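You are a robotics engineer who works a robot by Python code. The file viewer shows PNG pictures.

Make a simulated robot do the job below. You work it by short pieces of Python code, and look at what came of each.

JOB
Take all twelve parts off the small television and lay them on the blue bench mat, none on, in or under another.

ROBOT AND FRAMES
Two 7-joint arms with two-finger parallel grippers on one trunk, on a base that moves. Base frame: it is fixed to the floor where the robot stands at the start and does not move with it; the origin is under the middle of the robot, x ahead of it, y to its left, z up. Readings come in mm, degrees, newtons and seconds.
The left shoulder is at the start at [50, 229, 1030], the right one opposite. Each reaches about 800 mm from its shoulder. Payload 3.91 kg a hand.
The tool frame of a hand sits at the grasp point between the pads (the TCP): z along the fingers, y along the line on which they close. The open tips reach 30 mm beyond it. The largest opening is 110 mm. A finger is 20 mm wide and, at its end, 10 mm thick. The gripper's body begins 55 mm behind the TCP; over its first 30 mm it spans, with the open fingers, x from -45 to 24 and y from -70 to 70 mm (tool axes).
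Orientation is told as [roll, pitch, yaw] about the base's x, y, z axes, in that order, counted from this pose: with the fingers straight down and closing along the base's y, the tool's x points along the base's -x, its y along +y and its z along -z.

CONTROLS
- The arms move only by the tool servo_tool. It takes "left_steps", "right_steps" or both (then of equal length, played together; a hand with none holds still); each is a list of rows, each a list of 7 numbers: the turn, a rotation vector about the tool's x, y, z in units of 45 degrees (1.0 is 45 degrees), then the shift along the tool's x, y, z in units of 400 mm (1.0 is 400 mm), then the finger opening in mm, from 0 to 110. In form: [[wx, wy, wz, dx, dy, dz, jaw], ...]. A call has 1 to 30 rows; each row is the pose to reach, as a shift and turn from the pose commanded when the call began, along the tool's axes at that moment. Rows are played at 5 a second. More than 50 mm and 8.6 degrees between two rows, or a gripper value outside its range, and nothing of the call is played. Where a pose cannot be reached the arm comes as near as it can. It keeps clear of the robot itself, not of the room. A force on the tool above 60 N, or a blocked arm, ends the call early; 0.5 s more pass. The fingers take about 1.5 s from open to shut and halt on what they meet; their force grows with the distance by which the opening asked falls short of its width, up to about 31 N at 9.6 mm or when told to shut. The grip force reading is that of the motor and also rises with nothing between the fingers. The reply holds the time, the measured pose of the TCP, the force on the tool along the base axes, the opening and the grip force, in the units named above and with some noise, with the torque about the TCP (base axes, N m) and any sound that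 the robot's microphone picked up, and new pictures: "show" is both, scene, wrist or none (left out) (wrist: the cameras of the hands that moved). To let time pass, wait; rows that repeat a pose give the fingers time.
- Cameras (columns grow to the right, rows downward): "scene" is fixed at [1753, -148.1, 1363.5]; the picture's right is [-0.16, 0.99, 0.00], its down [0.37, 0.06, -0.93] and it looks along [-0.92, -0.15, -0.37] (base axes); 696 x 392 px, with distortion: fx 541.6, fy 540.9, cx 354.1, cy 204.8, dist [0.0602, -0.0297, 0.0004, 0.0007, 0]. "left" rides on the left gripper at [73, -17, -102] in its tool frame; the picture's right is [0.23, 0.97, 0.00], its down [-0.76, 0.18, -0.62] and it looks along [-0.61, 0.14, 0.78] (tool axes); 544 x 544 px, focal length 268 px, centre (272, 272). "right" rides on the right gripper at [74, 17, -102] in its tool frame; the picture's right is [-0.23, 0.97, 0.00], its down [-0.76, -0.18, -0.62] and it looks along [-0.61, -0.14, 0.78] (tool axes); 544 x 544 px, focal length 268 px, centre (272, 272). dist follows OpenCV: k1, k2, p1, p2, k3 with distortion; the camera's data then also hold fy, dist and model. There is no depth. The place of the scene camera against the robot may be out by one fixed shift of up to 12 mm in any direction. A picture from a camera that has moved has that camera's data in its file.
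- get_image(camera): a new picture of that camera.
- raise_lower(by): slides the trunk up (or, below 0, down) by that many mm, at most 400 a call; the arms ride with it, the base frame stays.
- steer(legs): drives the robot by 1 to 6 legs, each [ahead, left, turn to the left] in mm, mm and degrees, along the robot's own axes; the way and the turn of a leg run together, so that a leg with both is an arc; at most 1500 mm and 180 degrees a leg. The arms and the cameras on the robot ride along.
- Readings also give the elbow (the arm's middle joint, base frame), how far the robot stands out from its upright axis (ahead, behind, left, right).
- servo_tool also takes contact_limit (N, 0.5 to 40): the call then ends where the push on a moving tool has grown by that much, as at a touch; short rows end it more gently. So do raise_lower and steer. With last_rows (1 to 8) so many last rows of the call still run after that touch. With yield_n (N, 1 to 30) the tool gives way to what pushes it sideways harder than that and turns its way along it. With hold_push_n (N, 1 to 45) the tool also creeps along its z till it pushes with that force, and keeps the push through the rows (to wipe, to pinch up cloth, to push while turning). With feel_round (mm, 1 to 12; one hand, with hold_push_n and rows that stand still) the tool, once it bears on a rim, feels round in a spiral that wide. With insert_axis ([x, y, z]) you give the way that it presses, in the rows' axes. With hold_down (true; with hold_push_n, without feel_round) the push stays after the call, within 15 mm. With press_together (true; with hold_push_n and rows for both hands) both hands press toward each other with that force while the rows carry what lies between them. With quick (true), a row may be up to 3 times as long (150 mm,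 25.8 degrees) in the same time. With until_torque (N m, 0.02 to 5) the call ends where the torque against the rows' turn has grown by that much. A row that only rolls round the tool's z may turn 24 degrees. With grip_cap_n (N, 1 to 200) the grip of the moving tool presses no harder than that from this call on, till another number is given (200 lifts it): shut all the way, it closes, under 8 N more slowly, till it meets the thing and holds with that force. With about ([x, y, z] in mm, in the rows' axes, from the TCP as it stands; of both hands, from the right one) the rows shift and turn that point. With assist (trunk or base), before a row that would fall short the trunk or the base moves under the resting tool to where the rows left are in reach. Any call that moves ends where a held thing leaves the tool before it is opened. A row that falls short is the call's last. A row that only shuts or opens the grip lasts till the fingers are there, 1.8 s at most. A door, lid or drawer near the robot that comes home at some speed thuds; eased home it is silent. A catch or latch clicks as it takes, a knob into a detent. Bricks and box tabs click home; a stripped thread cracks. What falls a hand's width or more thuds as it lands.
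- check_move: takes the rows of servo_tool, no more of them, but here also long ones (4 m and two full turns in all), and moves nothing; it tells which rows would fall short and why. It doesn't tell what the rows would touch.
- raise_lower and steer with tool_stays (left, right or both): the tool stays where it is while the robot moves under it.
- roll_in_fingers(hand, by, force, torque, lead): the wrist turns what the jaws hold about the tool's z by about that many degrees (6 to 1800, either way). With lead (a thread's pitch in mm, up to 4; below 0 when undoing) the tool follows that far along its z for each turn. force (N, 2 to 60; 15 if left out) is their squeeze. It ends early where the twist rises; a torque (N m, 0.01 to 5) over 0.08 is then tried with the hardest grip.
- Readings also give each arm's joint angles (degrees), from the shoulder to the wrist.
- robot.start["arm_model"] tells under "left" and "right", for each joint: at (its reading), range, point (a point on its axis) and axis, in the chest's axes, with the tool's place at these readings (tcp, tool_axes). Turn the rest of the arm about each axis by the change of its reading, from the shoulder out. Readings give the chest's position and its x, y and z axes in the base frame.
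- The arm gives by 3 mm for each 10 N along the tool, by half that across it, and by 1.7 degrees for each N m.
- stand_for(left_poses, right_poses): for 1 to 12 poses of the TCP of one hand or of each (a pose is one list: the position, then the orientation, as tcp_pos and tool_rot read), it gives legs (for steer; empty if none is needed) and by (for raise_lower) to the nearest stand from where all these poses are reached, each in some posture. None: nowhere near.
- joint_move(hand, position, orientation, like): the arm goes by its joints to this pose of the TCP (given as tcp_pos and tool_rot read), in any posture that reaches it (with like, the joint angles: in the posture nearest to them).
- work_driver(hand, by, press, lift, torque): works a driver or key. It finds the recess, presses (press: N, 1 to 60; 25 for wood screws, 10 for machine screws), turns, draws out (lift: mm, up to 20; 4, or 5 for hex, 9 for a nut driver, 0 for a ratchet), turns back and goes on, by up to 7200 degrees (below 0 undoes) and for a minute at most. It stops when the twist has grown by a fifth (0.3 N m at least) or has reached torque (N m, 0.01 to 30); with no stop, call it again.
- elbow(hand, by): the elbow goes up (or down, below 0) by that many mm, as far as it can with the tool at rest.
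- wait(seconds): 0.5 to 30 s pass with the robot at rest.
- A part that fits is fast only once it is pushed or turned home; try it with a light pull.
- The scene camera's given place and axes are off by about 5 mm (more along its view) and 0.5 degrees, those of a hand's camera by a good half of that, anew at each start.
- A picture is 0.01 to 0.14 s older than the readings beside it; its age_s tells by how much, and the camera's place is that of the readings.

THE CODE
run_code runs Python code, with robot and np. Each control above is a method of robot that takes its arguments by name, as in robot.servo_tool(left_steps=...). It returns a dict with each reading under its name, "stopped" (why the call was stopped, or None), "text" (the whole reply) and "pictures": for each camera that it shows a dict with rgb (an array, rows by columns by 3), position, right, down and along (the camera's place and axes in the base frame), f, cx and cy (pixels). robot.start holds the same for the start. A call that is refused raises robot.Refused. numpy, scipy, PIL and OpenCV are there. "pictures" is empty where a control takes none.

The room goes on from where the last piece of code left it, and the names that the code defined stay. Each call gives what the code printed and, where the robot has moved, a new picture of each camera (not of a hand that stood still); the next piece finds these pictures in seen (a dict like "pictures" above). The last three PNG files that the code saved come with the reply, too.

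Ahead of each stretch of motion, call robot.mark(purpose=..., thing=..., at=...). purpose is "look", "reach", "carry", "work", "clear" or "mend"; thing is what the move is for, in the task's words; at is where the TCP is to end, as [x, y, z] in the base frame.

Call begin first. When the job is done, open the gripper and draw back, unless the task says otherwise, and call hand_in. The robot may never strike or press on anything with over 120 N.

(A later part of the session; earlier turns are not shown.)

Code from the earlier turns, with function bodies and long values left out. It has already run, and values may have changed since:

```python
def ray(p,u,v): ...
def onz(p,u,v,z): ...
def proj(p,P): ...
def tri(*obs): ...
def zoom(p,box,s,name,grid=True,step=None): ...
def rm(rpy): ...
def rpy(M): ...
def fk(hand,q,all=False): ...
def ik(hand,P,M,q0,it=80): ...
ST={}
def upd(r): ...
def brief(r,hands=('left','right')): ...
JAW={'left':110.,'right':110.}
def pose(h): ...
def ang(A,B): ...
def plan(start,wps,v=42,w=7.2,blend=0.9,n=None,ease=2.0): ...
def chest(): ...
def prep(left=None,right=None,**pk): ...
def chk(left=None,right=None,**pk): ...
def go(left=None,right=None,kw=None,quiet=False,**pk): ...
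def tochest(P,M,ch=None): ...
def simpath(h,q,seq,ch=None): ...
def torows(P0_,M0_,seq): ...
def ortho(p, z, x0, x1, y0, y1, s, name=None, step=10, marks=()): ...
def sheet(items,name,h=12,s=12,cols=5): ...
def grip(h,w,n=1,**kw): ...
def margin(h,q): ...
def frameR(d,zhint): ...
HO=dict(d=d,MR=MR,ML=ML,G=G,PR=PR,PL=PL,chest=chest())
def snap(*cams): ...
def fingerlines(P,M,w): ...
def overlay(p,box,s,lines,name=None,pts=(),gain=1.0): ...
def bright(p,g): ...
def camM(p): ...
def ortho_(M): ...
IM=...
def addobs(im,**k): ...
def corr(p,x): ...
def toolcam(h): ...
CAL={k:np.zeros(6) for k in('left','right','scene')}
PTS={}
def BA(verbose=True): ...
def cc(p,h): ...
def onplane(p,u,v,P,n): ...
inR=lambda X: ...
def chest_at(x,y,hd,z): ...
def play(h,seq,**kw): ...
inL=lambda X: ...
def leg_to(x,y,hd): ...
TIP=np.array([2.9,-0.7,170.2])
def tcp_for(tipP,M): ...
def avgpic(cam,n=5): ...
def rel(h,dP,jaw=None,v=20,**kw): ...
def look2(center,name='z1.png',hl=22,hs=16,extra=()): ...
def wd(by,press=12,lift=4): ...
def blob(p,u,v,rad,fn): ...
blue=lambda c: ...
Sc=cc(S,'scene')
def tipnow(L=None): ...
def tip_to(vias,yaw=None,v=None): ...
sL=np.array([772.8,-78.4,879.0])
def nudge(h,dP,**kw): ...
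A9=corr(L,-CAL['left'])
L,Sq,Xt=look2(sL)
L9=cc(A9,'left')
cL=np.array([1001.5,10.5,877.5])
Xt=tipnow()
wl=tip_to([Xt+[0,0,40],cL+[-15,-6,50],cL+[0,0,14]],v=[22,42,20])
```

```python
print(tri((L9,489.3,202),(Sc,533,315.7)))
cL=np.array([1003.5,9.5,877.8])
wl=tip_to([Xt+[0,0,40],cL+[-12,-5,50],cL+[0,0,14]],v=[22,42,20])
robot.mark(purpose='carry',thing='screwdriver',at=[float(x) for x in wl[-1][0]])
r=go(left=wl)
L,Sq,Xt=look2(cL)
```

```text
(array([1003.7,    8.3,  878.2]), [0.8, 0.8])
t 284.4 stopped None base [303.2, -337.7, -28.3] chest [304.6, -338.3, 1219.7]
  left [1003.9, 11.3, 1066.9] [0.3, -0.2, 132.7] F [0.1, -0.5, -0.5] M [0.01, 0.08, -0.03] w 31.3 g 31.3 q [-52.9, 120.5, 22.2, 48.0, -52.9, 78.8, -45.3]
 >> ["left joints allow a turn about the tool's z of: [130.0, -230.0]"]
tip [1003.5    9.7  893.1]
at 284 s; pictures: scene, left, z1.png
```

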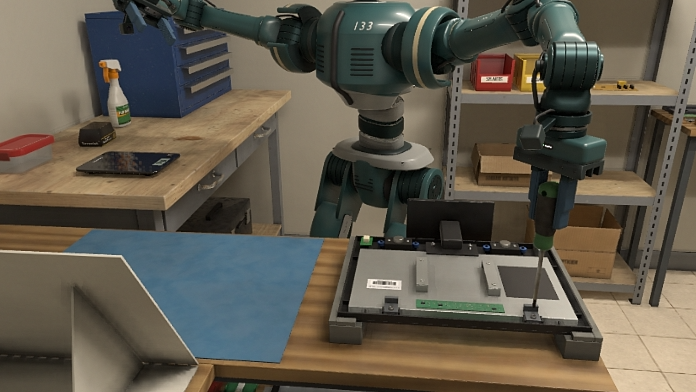

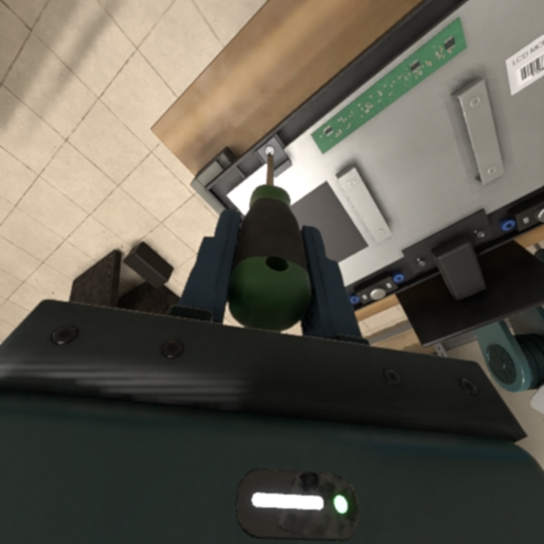

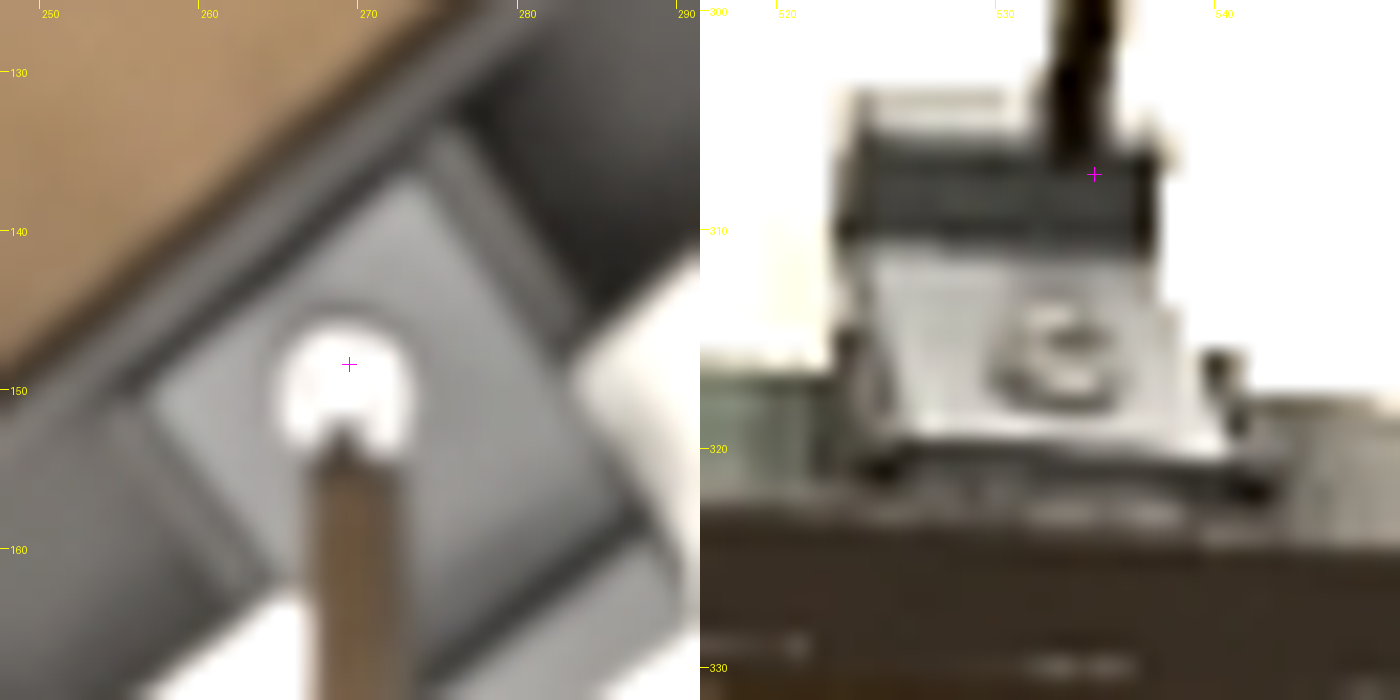

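```python
A11=corr(L,-CAL['left'])
sc=onz(L,269.2,150.3,877.8); dP=sc+[0,0,7]-Xt; print(sc,dP)
robot.mark(purpose='work',thing='left clip screw',at=[float(x) for x in pose('left')[0]+dP])
r=nudge('left',dP)
L,Sq,Xt=look2(cL,'z2.png')
u,v=proj(L,[Xt[0],Xt[1],877.8]); bu,bv=blob(L,u,v,5,lambda c:np.clip(c.mean(1)-150,0,None)+1e-9); print(u,v,bu,bv)
```

```text
[1002.17327009   10.94035075  877.8       ] [-1.33490313  1.20915395 -8.28060915]
t 285.0 stopped None base [303.2, -337.7, -28.3] chest [304.8, -338.2, 1219.7]
  left [1001.8, 11.6, 1058.1] [0.3, -0.2, 132.7] F [0.3, 0.2, -0.7] M [-0.02, 0.01, -0.02] w 31.3 g 30.8 q [-53.3, 120.0, 22.0, 48.8, -52.9, 77.8, -45.1]
 >> ["left joints allow a turn about the tool's z of: [130.0, -230.0]"]
tip [1002.7    9.7  884.6]
269.4056704756348 150.81307791229398 269.3 150.14
at 285 s; pictures: scene, left, z2.png
```

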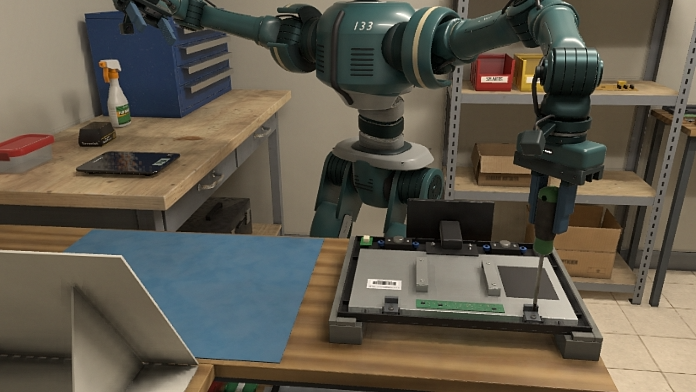

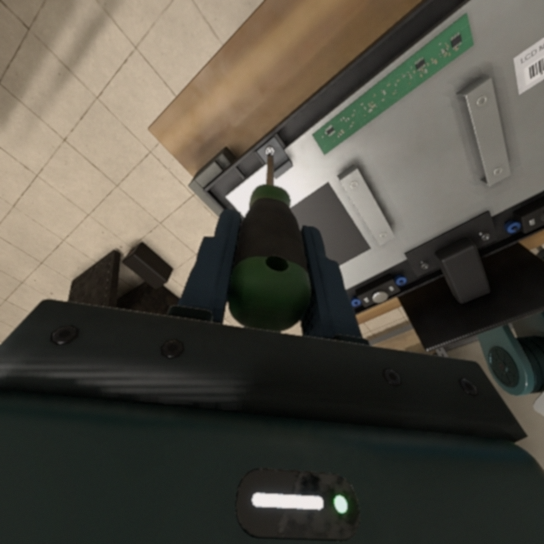

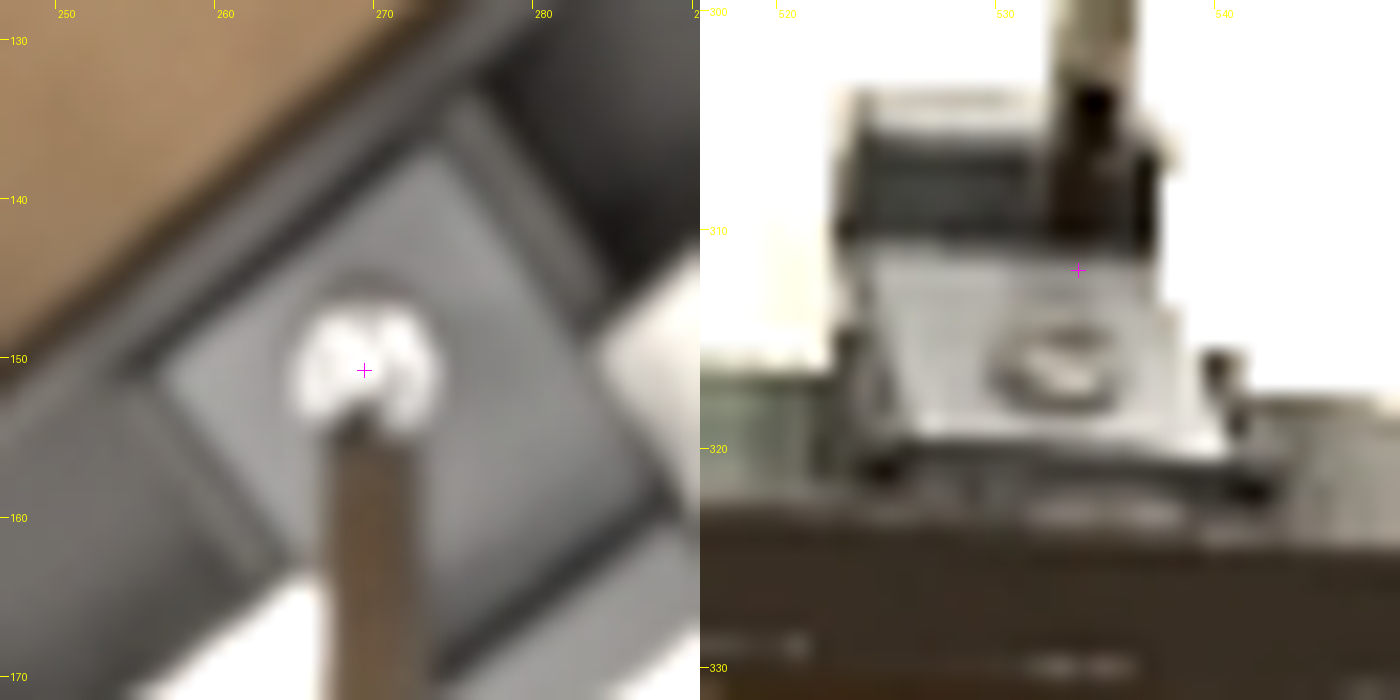

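```python
r=wd(-1750,press=14)
L,Sq,Xt=look2(cL)
```

```text
t 346.1 stopped None base [303.2, -337.7, -28.3] chest [305.2, -339.4, 1214.1]
  left [1002.1, 9.8, 1056.0] [-0.1, -0.8, -34.9] F [0.9, 0.1, -0.4] M [-0.02, -0.03, 0.01] w 31.3 g 30.5 q [-51.5, 137.8, -19.7, 50.1, -7.3, 67.3, 130.8]
 >> took 61.1 ['turned: -968.0']
tip [1001.    10.1  882.5]
at 346 s; pictures: scene, left, z1.png
```

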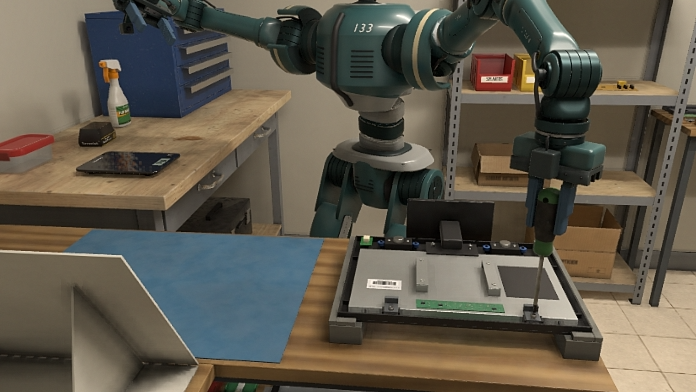

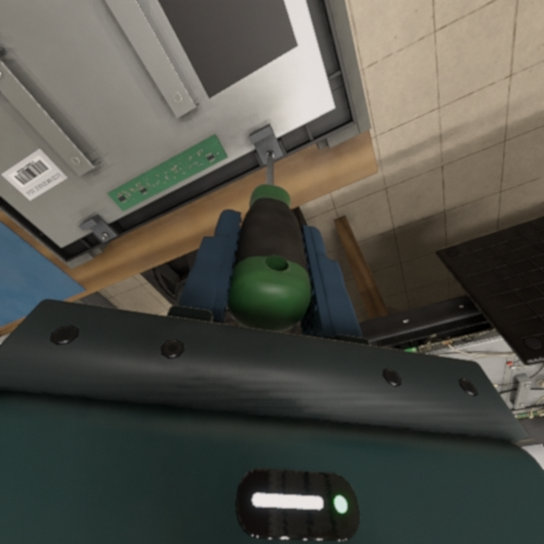

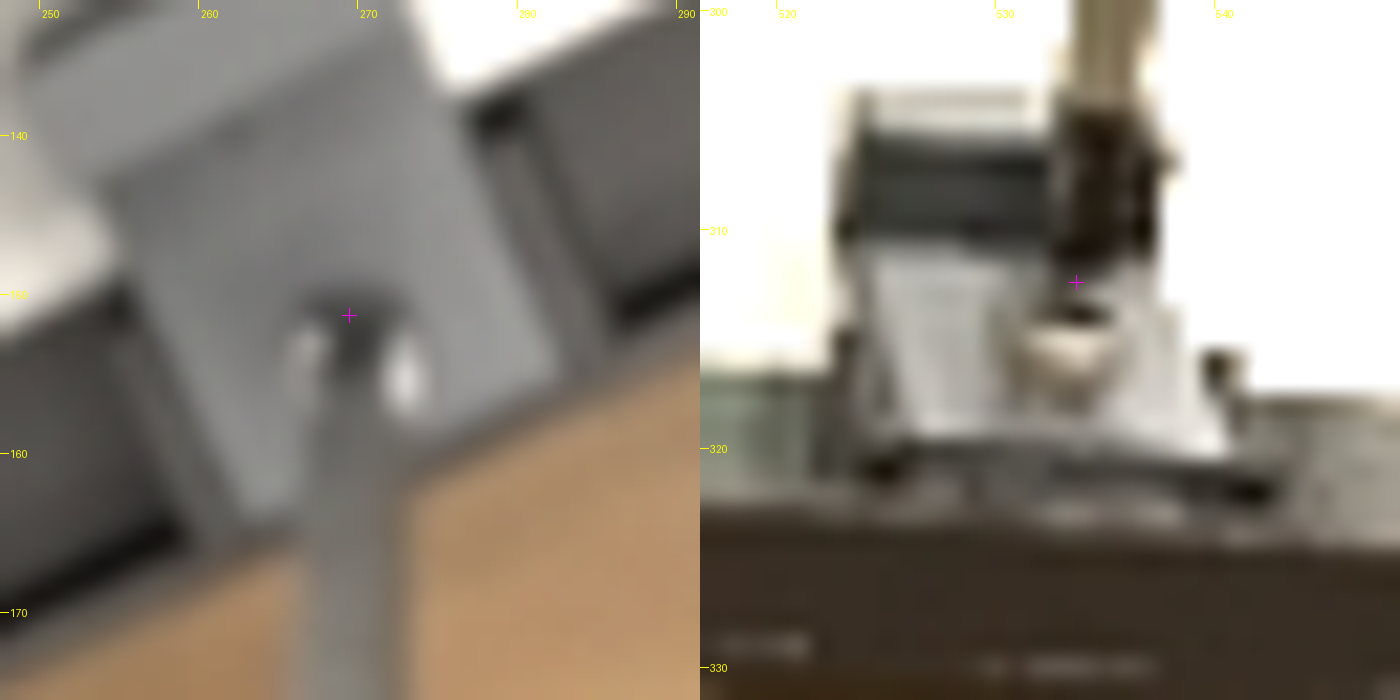

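```python
A12=corr(L,-CAL['left'])
r=wd(-820,press=12)
L,Sq,Xt=look2(cL); A13=corr(L,-CAL['left'])
zoom(A12,(65,195,135,265),11,'z2.png')
```

```text
t 382.4 stopped None base [303.2, -337.7, -28.3] chest [303.7, -337.9, 1215.3]
  left [1001.8, 10.0, 1056.3] [-0.1, -1.0, -46.8] F [-0.5, -0.5, -1.3] M [0.02, -0.03, 0.0] w 31.3 g 30.8 q [-51.4, 137.1, -18.6, 49.3, -8.5, 68.1, 119.1]
 >> took 36.3 ['turned: -818.0']
tip [1001.6   10.6  884. ]
at 382 s; pictures: scene, left, z1.png, z2.png
```

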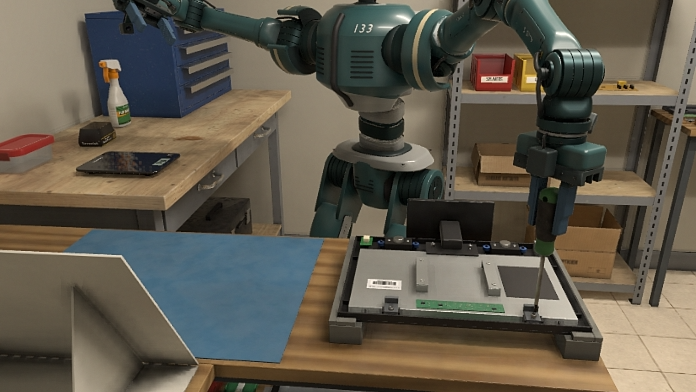

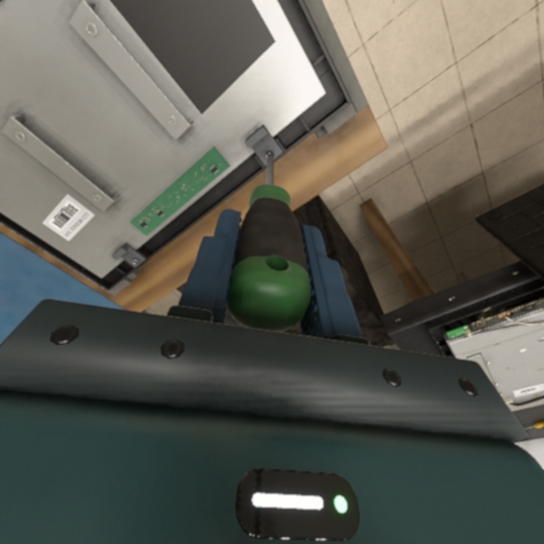

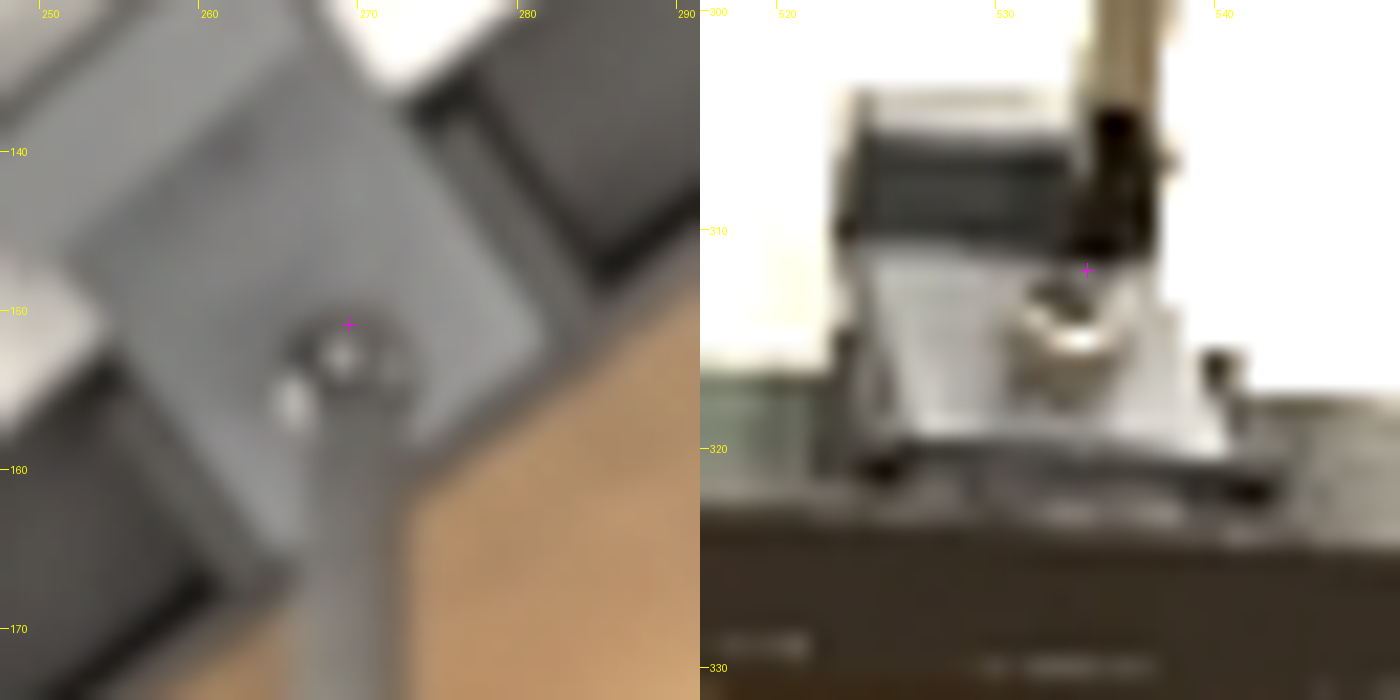

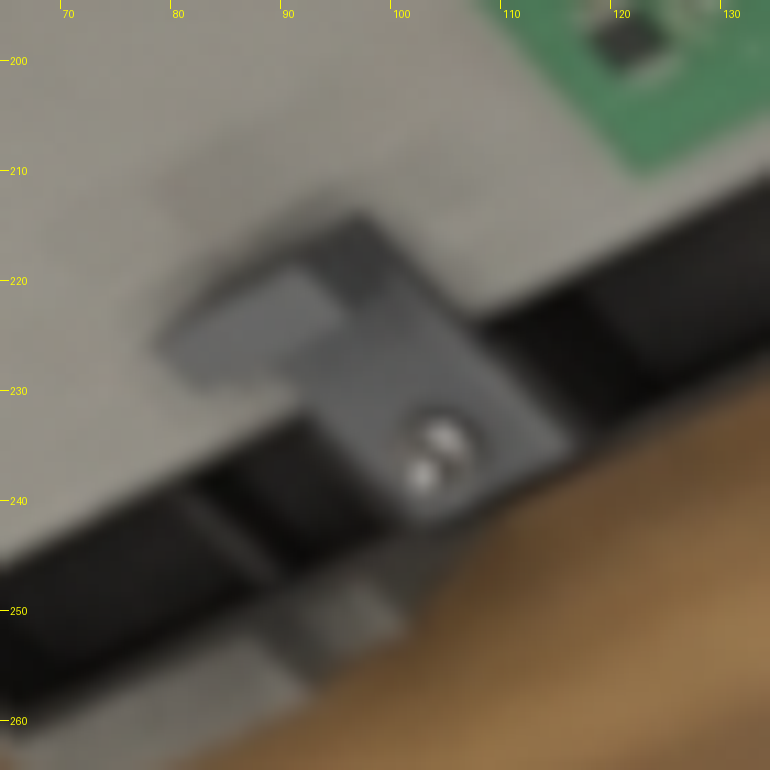

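```python
L12=cc(A12,'left'); print(tri((L12,103.7,236),(Sc,390.7,307),(cc(IM['A7'][1],'left'),529.3,139.3)))
cR=np.array([1015.8,-210.3,877.7])
for yaw in (-47,-90,-130):
    wl=tip_to([Xt+[0,0,32],cR+[-1,10,42],cR+[0,0,12]],v=[22,42,20],yaw=yaw)
    t=chk(left=wl)
    seq,_=prep(left=wl); print(simpath('left',ST['left_joint angles'],seq['left']))
```

```text
(array([1016.2, -210.2,  878.9]), [0.3, 0.2, 0.3])
11 rows: every row is in reach
(array([-59.66399958, 146.        ,  19.16756285,  52.18499049,
       -35.42103785,  71.70253038, 153.47875083]), np.float64(0.2037246354905204))
15 rows: every row is in reach
(array([-58.94654791, 146.        ,  18.5562193 ,  53.40109599,
       -35.25330083,  71.13985065, 110.83336989]), np.float64(0.2186807895731568))
21 rows: every row is in reach
(array([-58.19315195, 146.        ,  17.58305624,  54.47915898,
       -34.77410883,  70.55304539,  70.8396666 ]), np.float64(0.20490730813510824))
at 382 s; pictures: scene
```

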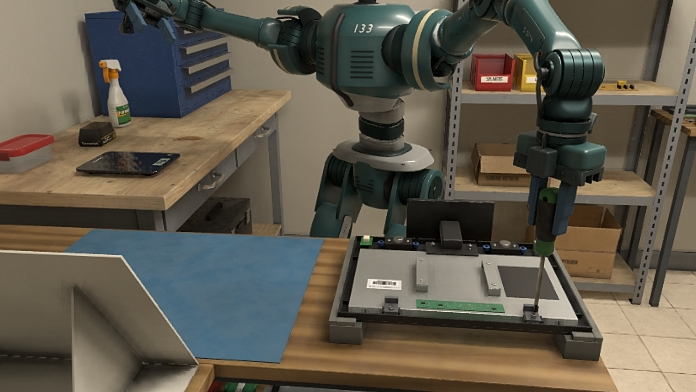

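```python
wl=tip_to([Xt+[0,0,32],cR+[-1,10,42],cR+[0,0,12]],v=[22,42,20],yaw=-85)
robot.mark(purpose='carry',thing='screwdriver',at=[float(x) for x in wl[-1][0]])
r=go(left=wl)
L,Sq,Xt=look2(cR)
```

```text
t 385.5 stopped None base [303.2, -337.7, -28.3] chest [305.8, -336.9, 1211.2]
  left [1015.2, -214.9, 1062.8] [0.0, -0.1, -85.1] F [-1.0, -0.5, -2.1] M [0.03, 0.0, -0.02] w 31.3 g 31.0 q [-59.5, 143.6, 24.4, 53.6, -41.1, 73.2, 118.2]
 >> ["left joints allow a turn about the tool's z of: [290.0, -50.0]"]
tip [1014.9 -210.6  891.4]
at 386 s; pictures: scene, left, z1.png
```

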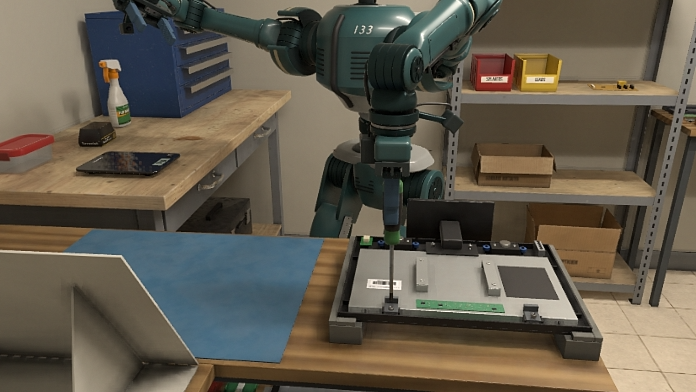

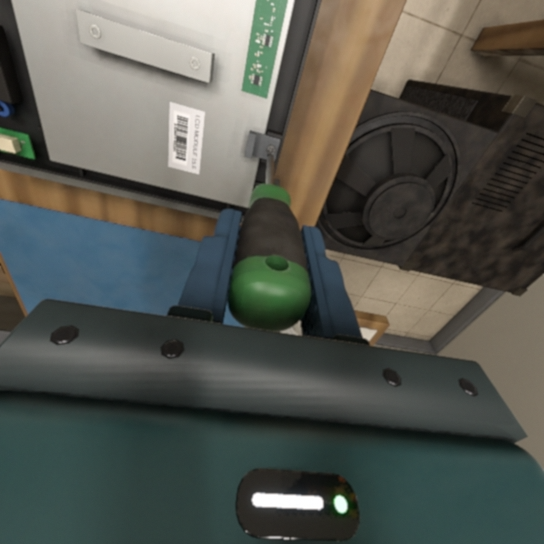

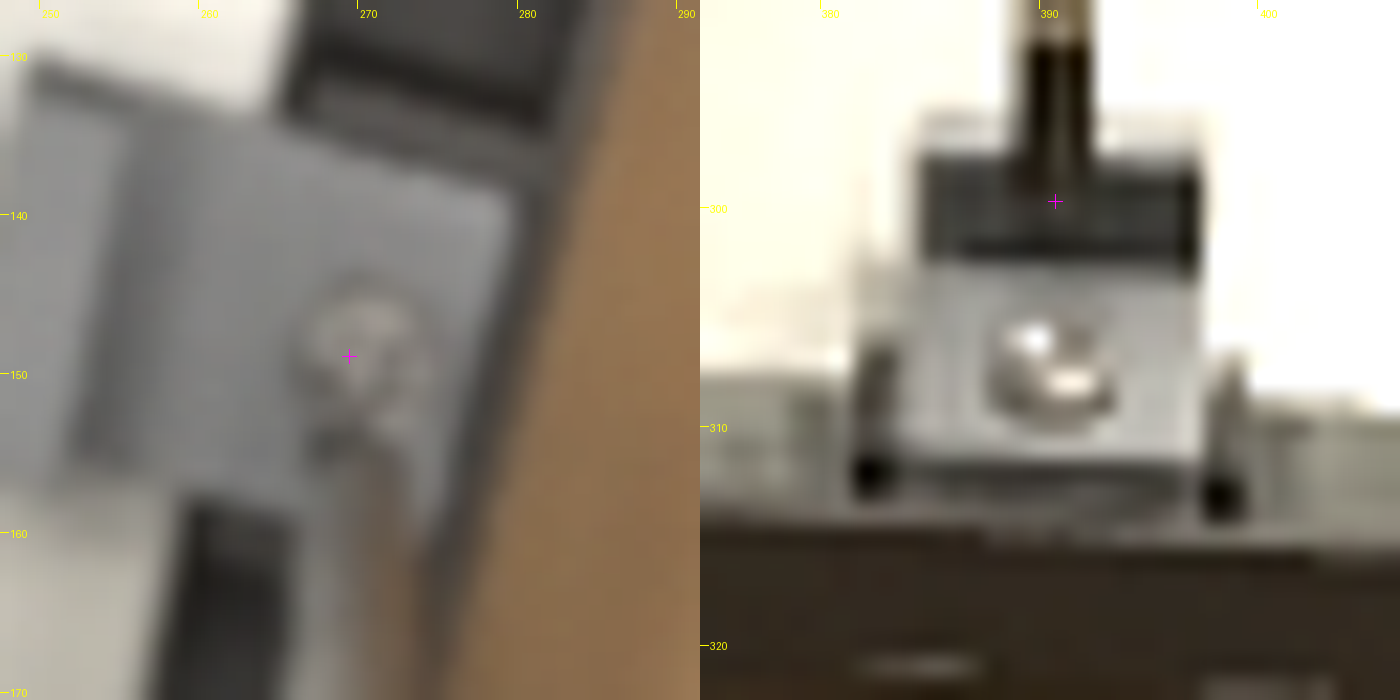

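```python
A14=corr(L,-CAL['left'])
sc=onz(L,270.2,149,877.8); dP=sc+[0,0,7]-Xt; print(sc,dP)
robot.mark(purpose='work',thing='right clip screw',at=[float(x) for x in pose('left')[0]+dP])
r=nudge('left',dP)
r=wd(-1780,press=14)
L,Sq,Xt=look2(cR)
```

```text
[1015.60766304 -210.44299545  877.8       ] [ 0.69731176  0.1755513  -6.56911438]
t 386.3 stopped None base [303.2, -337.7, -28.3] chest [305.7, -336.9, 1211.2]
  left [1017.7, -213.8, 1056.0] [0.0, -0.1, -85.1] F [0.5, 0.5, -1.1] M [0.01, 0.0, 0.02] w 31.3 g 31.0 q [-60.3, 143.6, 24.3, 53.4, -41.0, 72.5, 117.9]
 >> ["left joints allow a turn about the tool's z of: [290.0, -50.0]"]
t 450.2 stopped None base [303.2, -337.7, -28.3] chest [305.2, -338.2, 1222.5]
  left [1015.8, -209.7, 1055.3] [0.0, -1.3, -74.1] F [0.0, -0.1, -1.2] M [0.03, -0.04, 0.0] w 31.3 g 30.7 q [-58.3, 147.5, 11.8, 55.3, -28.1, 66.7, 123.5]
 >> took 63.9 ['turned: -1018.0']
tip [1014.1 -209.9  881.7]
at 450 s; pictures: scene, left, z1.png
```

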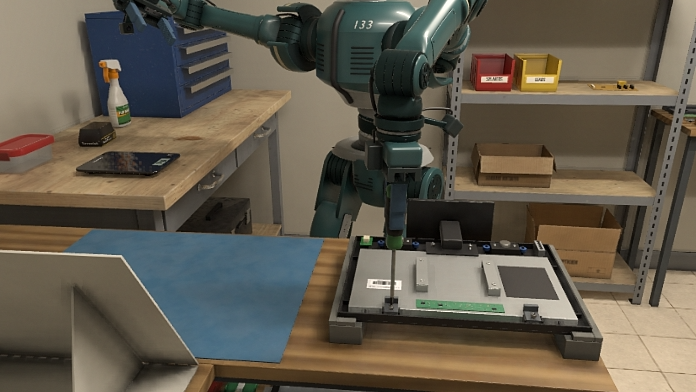

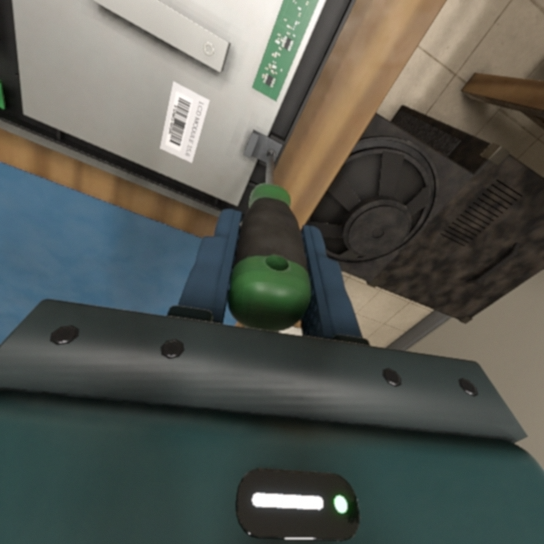

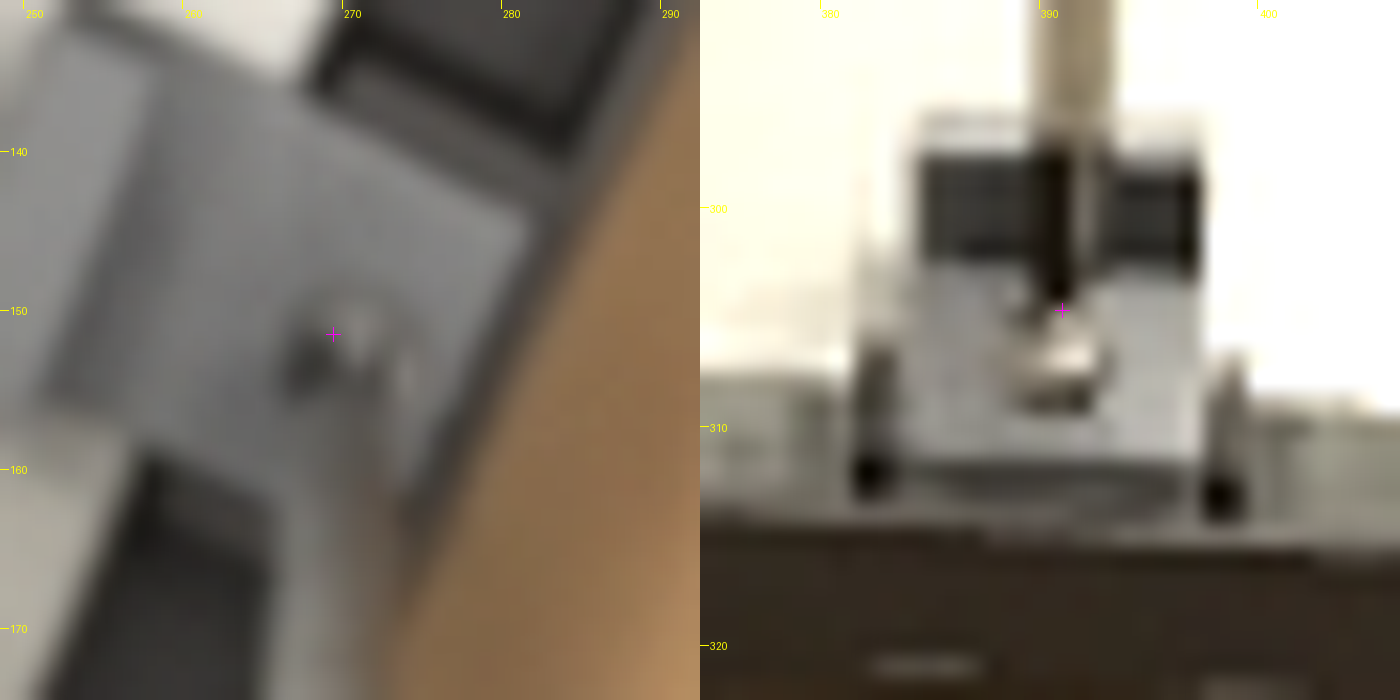

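```python
r=wd(-780,press=12)
L,Sq,Xt=look2(cR); A15=corr(L,-CAL['left'])
```

```text
t 499.7 stopped None base [303.2, -337.7, -28.3] chest [306.1, -338.7, 1225.0]
  left [1016.8, -210.3, 1053.4] [0.0, -1.2, 132.0] F [-0.5, -0.3, -1.0] M [-0.04, -0.02, 0.0] w 31.3 g 31.6 q [-64.9, 139.8, 34.8, 53.0, -50.8, 75.2, -22.0]
 >> took 49.5 ['turned: -779.0']
tip [1015.3 -209.1  879.5]
at 500 s; pictures: scene, left, z1.png
```

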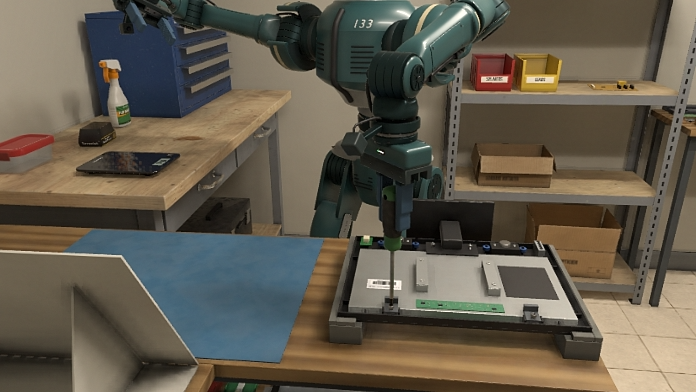

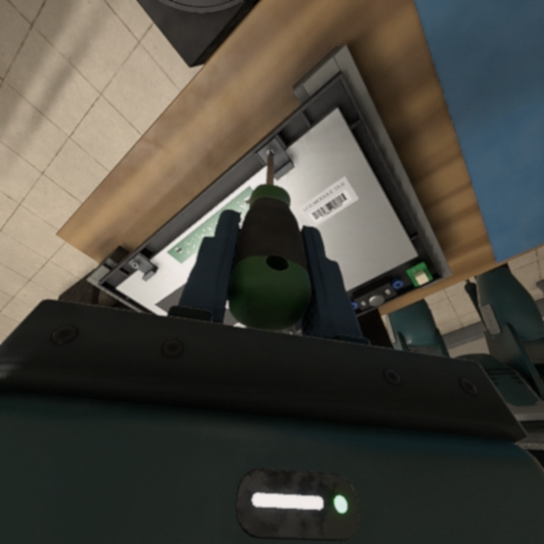

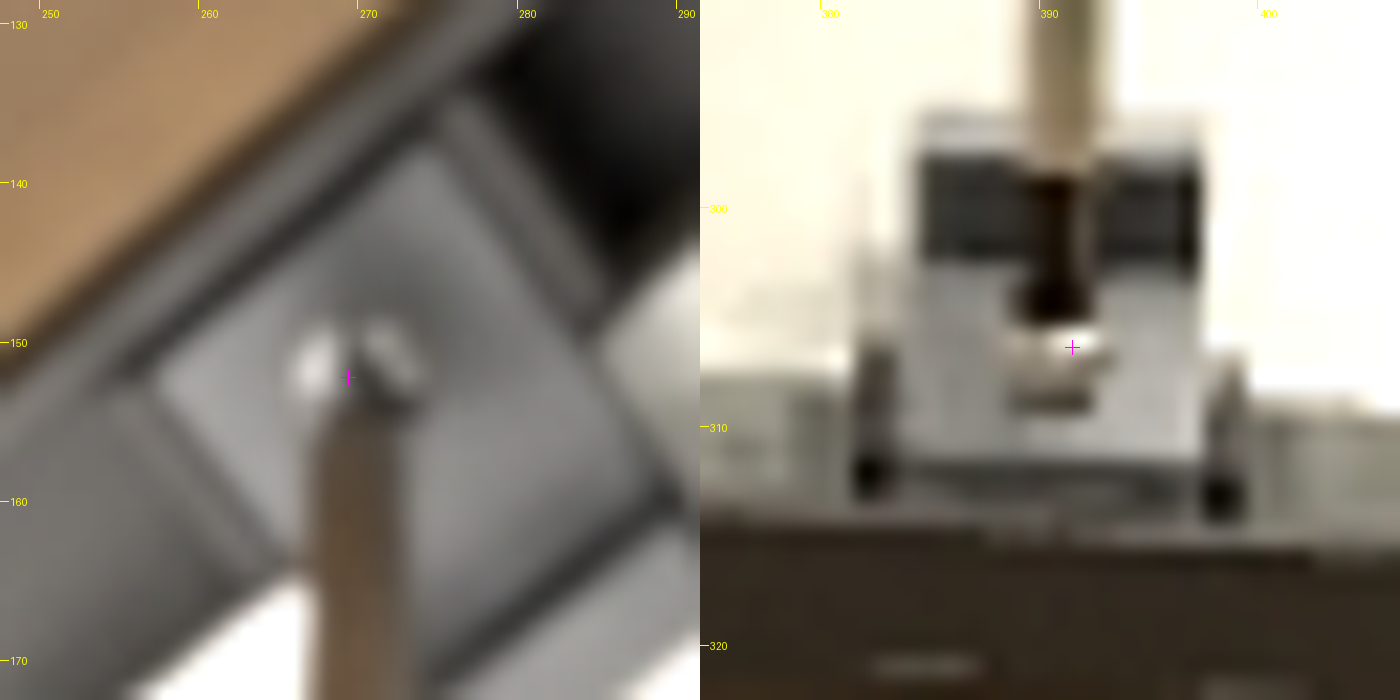

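```python
brief(ST)
c0,C0=HO['chest']; (Pl0,Ml0),(Pr0,Mr0)=HO['rel']
c,C=chest()
def fromHO(P,M): return c+C@(C0.T@(P-c0)),C@C0.T@M
PLh,MLh=fromHO(Pl0,Ml0); PRh,MRh=fromHO(Pr0,Mr0); print(PLh.round(),rpy(MLh).round(),PRh.round(),rpy(MRh).round(),pose('right')[0])
Pl,Ml=pose('left')
wl=[(Pl+[0,0,40],None,0,22),(Pl+[-70,20,150],rm([0,0,125]),0)]
t=chk(left=wl)
seq,_=prep(left=wl); q1,e=simpath('left',ST['left_joint angles'],seq['left']); print(q1.round(),e)
qH=np.array([129.7,11.3,-110.8,85.6,-59.2,45.9,-30.2])
for off in ([0,0,0],[60,150,20],[110,260,0]):
    Pm=PLh+np.array(off); q2,e=ik('left',*tochest(Pm,MLh),qH,200); print(off,Pm.round(),q2.round(),round(e,1))
    for s in np.linspace(0,1,7):
        P,M,pts,_=fk('left',q1+(q2-q1)*s,True); print('   tcp',(c+C@P).round(),'tip',(c+C@(P+M@TIP)).round(),'elbow',(c+C@pts[3]).round())
```

```text
t 499.7 stopped None base [303.2, -337.7, -28.3] chest [306.1, -338.7, 1225.0]
  left [1016.8, -210.3, 1053.4] [0.0, -1.2, 132.0] F [-0.5, -0.3, -1.0] M [-0.04, -0.02, 0.0] w 31.3 g 31.6 q [-64.9, 139.8, 34.8, 53.0, -50.8, 75.2, -22.0]
  right [625.9, -764.4, 1271.9] [-40.1, -48.6, 91.7] F [-0.6, -0.1, 0.5] M [0.02, -0.02, 0.01] w 60.0 g 0.0 q [117.2, 67.6, -98.4, 96.8, -36.8, 60.7, 103.4]
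[ 706. -655. 1250.] [-29.  27.  46.] [ 697. -700. 1222.] [-40. -49.  92.] [ 625.9 -764.4 1271.9]
7 rows: every row is in reach
[-37. 132.  32.  72. -55.  89. -20.] 0.2643712812062248
[0, 0, 0] [ 706. -655. 1250.] [ 130.   11. -111.   86.  -59.   46.  -30.] 0.0
   tcp [ 947. -190. 1203.] tip [ 949. -192. 1033.] elbow [ 690.  -33. 1388.]
   tcp [ 947.  -46. 1189.] tip [ 974.  -94. 1028.] elbow [ 628.   73. 1340.]
   tcp [ 949.  -59. 1104.] tip [ 982. -158.  969.] elbow [ 620.  105. 1236.]
   tcp [ 959. -226. 1074.] tip [ 973. -364.  975.] elbow [ 675.   53. 1161.]
   tcp [ 910. -440. 1143.] tip [ 890. -587. 1060.] elbow [ 745.  -51. 1177.]
   tcp [ 793. -593. 1223.] tip [ 761. -724. 1120.] elbow [ 764. -160. 1283.]
   tcp [ 706. -655. 1250.] tip [ 719. -763. 1119.] elbow [ 691. -237. 1416.]
[60, 150, 20] [ 766. -505. 1270.] [ 134.   39. -112.  101.  -57.   53.  -42.] 0.0
   tcp [ 947. -190. 1203.] tip [ 949. -192. 1033.] elbow [ 690.  -33. 1388.]
   tcp [ 938.  -62. 1212.] tip [ 964.  -98. 1048.] elbow [ 625.   63. 1362.]
   tcp [ 928.  -51. 1155.] tip [ 962. -133. 1010.] elbow [ 602.  109. 1283.]
   tcp [ 932. -162. 1125.] tip [ 955. -284. 1009.] elbow [ 637.   93. 1212.]
   tcp [ 905. -324. 1167.] tip [ 903. -463. 1068.] elbow [ 701.   33. 1206.]
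   tcp [ 831. -452. 1232.] tip [ 816. -582. 1123.] elbow [ 739.  -38. 1279.]
   tcp [ 766. -505. 1270.] tip [ 779. -613. 1139.] elbow [ 707.  -90. 1397.]
[110, 260, 0] [ 816. -395. 1250.] [ 135.   58. -114.  106.  -57.   60.  -56.] 0.1
   tcp [ 947. -190. 1203.] tip [ 949. -192. 1033.] elbow [ 690.  -33. 1388.]
   tcp [ 933.  -65. 1225.] tip [ 958.  -92. 1059.] elbow [ 622.   55. 1377.]
   tcp [ 914.  -31. 1180.] tip [ 948.  -97. 1027.] elbow [ 588.  107. 1314.]
   tcp [ 913. -102. 1140.] tip [ 941. -206. 1008.] elbow [ 604.  113. 1246.]
   tcp [ 903. -228. 1154.] tip [ 914. -353. 1040.] elbow [ 653.   81. 1221.]
   tcp [ 863. -340. 1204.] tip [ 861. -465. 1088.] elbow [ 697.   35. 1260.]
   tcp [ 816. -395. 1250.] tip [ 829. -503. 1119.] elbow [ 695.   -0. 1346.]
at 500 s; pictures: scene
```

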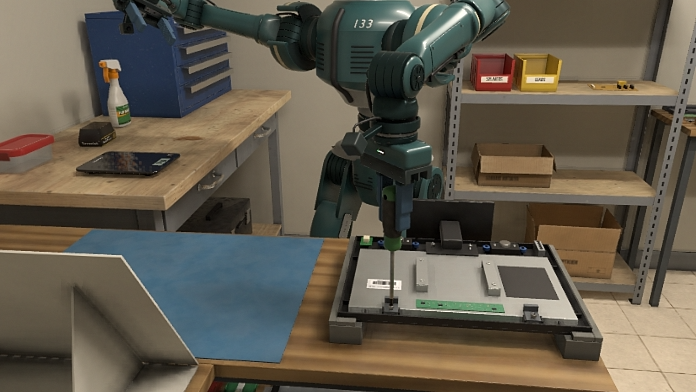

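```python
robot.mark(purpose='clear',thing='right clip screw',at=[float(x) for x in wl[-1][0]])
r=go(left=wl)
A16=avgpic('left',3); S16=avgpic('scene',10)
if not r['stopped']:
    Pm=PLh+np.array([60,150,20]); q2,e=ik('left',*tochest(Pm,MLh),qH,200)
    robot.mark(purpose='carry',thing='screwdriver',at=[float(x) for x in PLh])
    try:
        r=upd(robot.joint_move(hand='left',position=[float(x) for x in Pm],orientation=[float(x) for x in rpy(MLh)],like=[float(x) for x in q2])); brief(r)
    except robot.Refused as e: print('refused',e)
overlay(S16,(370,225,550,330),8,[],'z1.png',gain=1.2);
```

```text
t 501.5 stopped None base [303.2, -337.7, -28.3] chest [305.6, -338.3, 1225.6]
  left [944.5, -190.0, 1205.1] [-0.1, -0.1, 124.8] F [-0.2, -0.9, -0.6] M [-0.01, -0.01, 0.03] w 31.3 g 31.2 q [-36.4, 132.1, 32.2, 72.7, -55.4, 89.1, -20.1]
 >> ["left joints allow a turn about the tool's z of: [150.0, -200.0]"]
refused it found no way there; nothing moved
at 502 s; pictures: scene, left, z1.png
```

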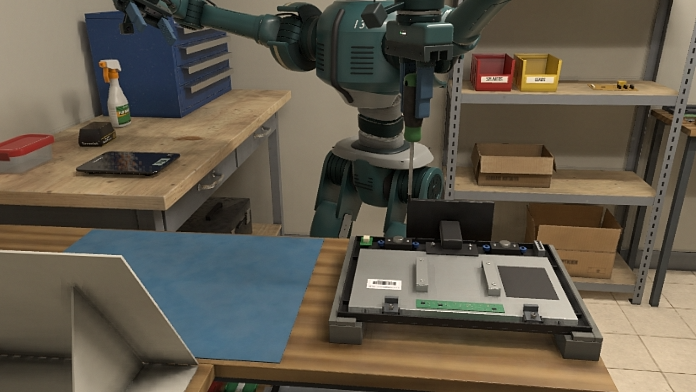

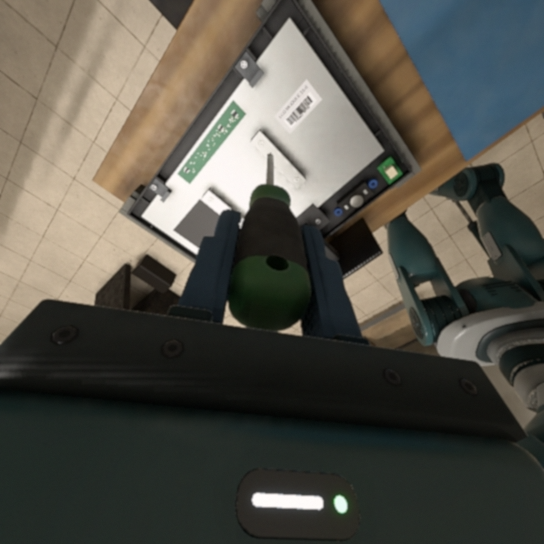

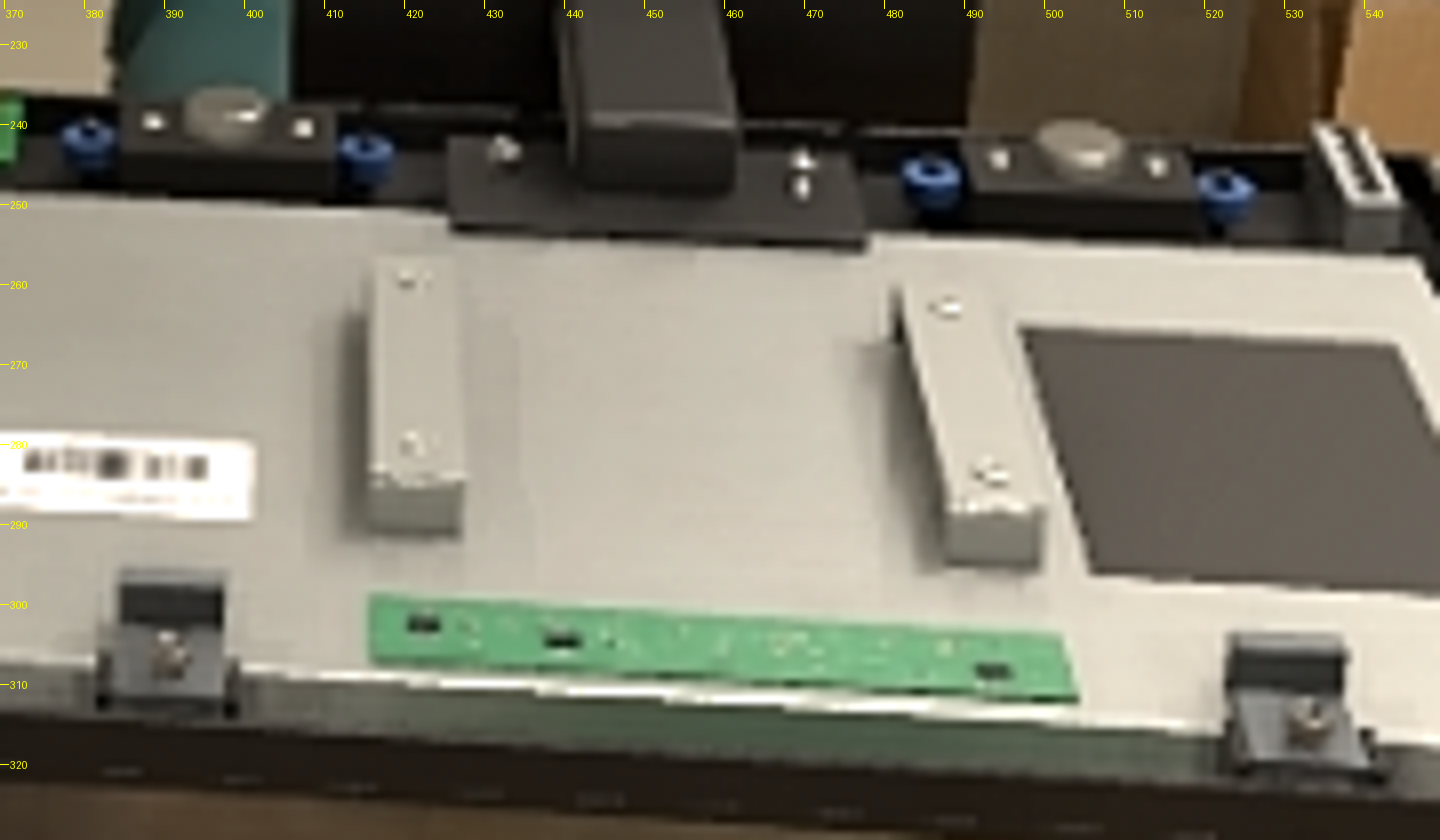

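```python
c,C=chest(); qn=np.array(ST['left_joint angles']); P0n=fk('left',qn)[0]
def pathstats(qa,qb):
    Ps=np.array([fk('left',qa+(qb-qa)*s)[0] for s in np.linspace(0,1,13)]); a,b=Ps[0],Ps[-1]
    tt=np.clip(((Ps-a)@(b-a))/((b-a)@(b-a)),0,1); dev=np.linalg.norm(Ps-(a+tt[:,None]*(b-a)),axis=1).max()
    return dev,min(a[2],b[2])-Ps[:,2].min()
res=[]
for x in (720,780,840):
  for y in (-520,-420,-320):
    for z in (1170,1220,1270,1330):
      for ori in (rpy(MLh),[-15,13,70],[0,0,90]):
        for seed in ([150,30,-135,100,-40,45,-40],[130,40,-110,100,-57,53,-42],[105,45,-90,100,-70,70,-50]):
            q,e=ik('left',*tochest([x,y,z],rm(ori)),seed,100)
            if e<1 and margin('left',q)>8:
                dev,sink=pathstats(qn,q); res.append((round(sink),round(dev),x,y,z,np.round(ori).tolist(),q.round().tolist()))
res.sort(key=lambda r:max(r[0]/50,r[1]/200))
for r_ in res[:20]: print(r_)
print([r_ for r_ in res if r_[3]==-520][:6])
```

```text
(13, 135, 720, -420, 1330, [-29.0, 27.0, 46.0], [124.0, 52.0, -80.0, 111.0, -64.0, 77.0, -32.0])
(23, 136, 720, -320, 1220, [-29.0, 27.0, 46.0], [114.0, 80.0, -83.0, 131.0, -66.0, 71.0, -43.0])
(0, 138, 720, -320, 1270, [-29.0, 27.0, 46.0], [120.0, 76.0, -80.0, 125.0, -61.0, 77.0, -41.0])
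(35, 132, 720, -420, 1270, [-29.0, 27.0, 46.0], [118.0, 57.0, -83.0, 119.0, -70.0, 70.0, -30.0])
(15, 142, 720, -420, 1330, [-29.0, 27.0, 46.0], [145.0, 52.0, -106.0, 111.0, -53.0, 66.0, -39.0])
(23, 142, 720, -320, 1170, [-29.0, 27.0, 46.0], [109.0, 83.0, -87.0, 136.0, -73.0, 64.0, -44.0])
(0, 145, 720, -320, 1330, [-29.0, 27.0, 46.0], [125.0, 69.0, -77.0, 116.0, -57.0, 85.0, -40.0])
(36, 146, 780, -320, 1220, [-29.0, 27.0, 46.0], [111.0, 77.0, -84.0, 120.0, -67.0, 72.0, -52.0])
(12, 149, 780, -320, 1270, [-29.0, 27.0, 46.0], [116.0, 73.0, -81.0, 114.0, -63.0, 78.0, -51.0])
(28, 150, 780, -420, 1330, [-29.0, 27.0, 46.0], [120.0, 52.0, -81.0, 100.0, -65.0, 78.0, -42.0])
(33, 150, 780, -320, 1170, [-29.0, 27.0, 46.0], [106.0, 80.0, -88.0, 124.0, -71.0, 65.0, -54.0])
(38, 138, 720, -420, 1270, [-29.0, 27.0, 46.0], [142.0, 55.0, -111.0, 119.0, -59.0, 58.0, -37.0])
(37, 152, 720, -420, 1330, [-15, 13, 70], [131.0, 40.0, -87.0, 101.0, -63.0, 95.0, -13.0])
(19, 152, 720, -320, 1270, [-15, 13, 70], [129.0, 62.0, -87.0, 121.0, -64.0, 95.0, -16.0])
(34, 152, 780, -420, 1330, [-29.0, 27.0, 46.0], [139.0, 51.0, -107.0, 100.0, -53.0, 68.0, -49.0])
(37, 155, 720, -320, 1170, [-15, 13, 70], [119.0, 68.0, -93.0, 133.0, -77.0, 83.0, -14.0])
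(30, 156, 720, -320, 1270, [-15, 13, 70], [155.0, 59.0, -118.0, 121.0, -57.0, 83.0, -23.0])
(0, 156, 780, -320, 1330, [-29.0, 27.0, 46.0], [122.0, 67.0, -79.0, 106.0, -59.0, 86.0, -49.0])
(6, 157, 720, -320, 1270, [-29.0, 27.0, 46.0], [147.0, 75.0, -110.0, 125.0, -57.0, 71.0, -45.0])
(1, 157, 720, -320, 1330, [-15, 13, 70], [134.0, 57.0, -84.0, 111.0, -60.0, 101.0, -18.0])
[(50, 146, 720, -520, 1330, [-29.0, 27.0, 46.0], [139.0, 34.0, -106.0, 99.0, -54.0, 59.0, -36.0]), (52, 141, 720, -520, 1330, [-29.0, 27.0, 46.0], [153.0, 29.0, -124.0, 99.0, -36.0, 50.0, -47.0]), (54, 146, 720, -520, 1330, [-29.0, 27.0, 46.0], [122.0, 35.0, -83.0, 99.0, -70.0, 72.0, -28.0]), (69, 158, 780, -520, 1330, [-29.0, 27.0, 46.0], [134.0, 34.0, -106.0, 88.0, -53.0, 62.0, -46.0]), (70, 137, 720, -520, 1270, [-29.0, 27.0, 46.0], [151.0, 29.0, -129.0, 107.0, -41.0, 40.0, -45.0]), (70, 143, 720, -520, 1270, [-29.0, 27.0, 46.0], [136.0, 36.0, -110.0, 107.0, -60.0, 51.0, -32.0])]
at 502 s; pictures: none, as the robot has not moved
```

```python
Pm=np.array([720,-420,1290.]); q2,e=ik('left',*tochest(Pm,MLh),[124,54,-85,115,-66,72,-32],100); print(q2.round(),pathstats(qn,q2))
robot.mark(purpose='carry',thing='screwdriver',at=[float(x) for x in PLh])
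try:
    r=upd(robot.joint_move(hand='left',position=[float(x) for x in Pm],orientation=[float(x) for x in rpy(MLh)],like=[float(x) for x in q2])); brief(r)
    Pr,Mr=pose('right'); PRh2=Pr+Mr[:,2]*110
    # keep the first handover's relative pose between the hands
    Mrel=Mr0.T@Ml0; Prel=Mr0.T@(Pl0-Pr0)
    PLh2,MLh2=PRh2+Mr@Prel,Mr@Mrel
    wl=[(PLh2,MLh2,0)]
    t=chk(left=wl)
    if 'every row is in reach' in t and not r['stopped']: r=go(left=wl); brief(r,('right',))
except robot.Refused as e: print('refused',e)
```

```text
[123.  55. -85. 117. -66.  71. -31.] (np.float64(133.11157601968375), np.float64(27.03116336086164))
refused it found no way there; nothing moved
at 502 s; pictures: scene
```

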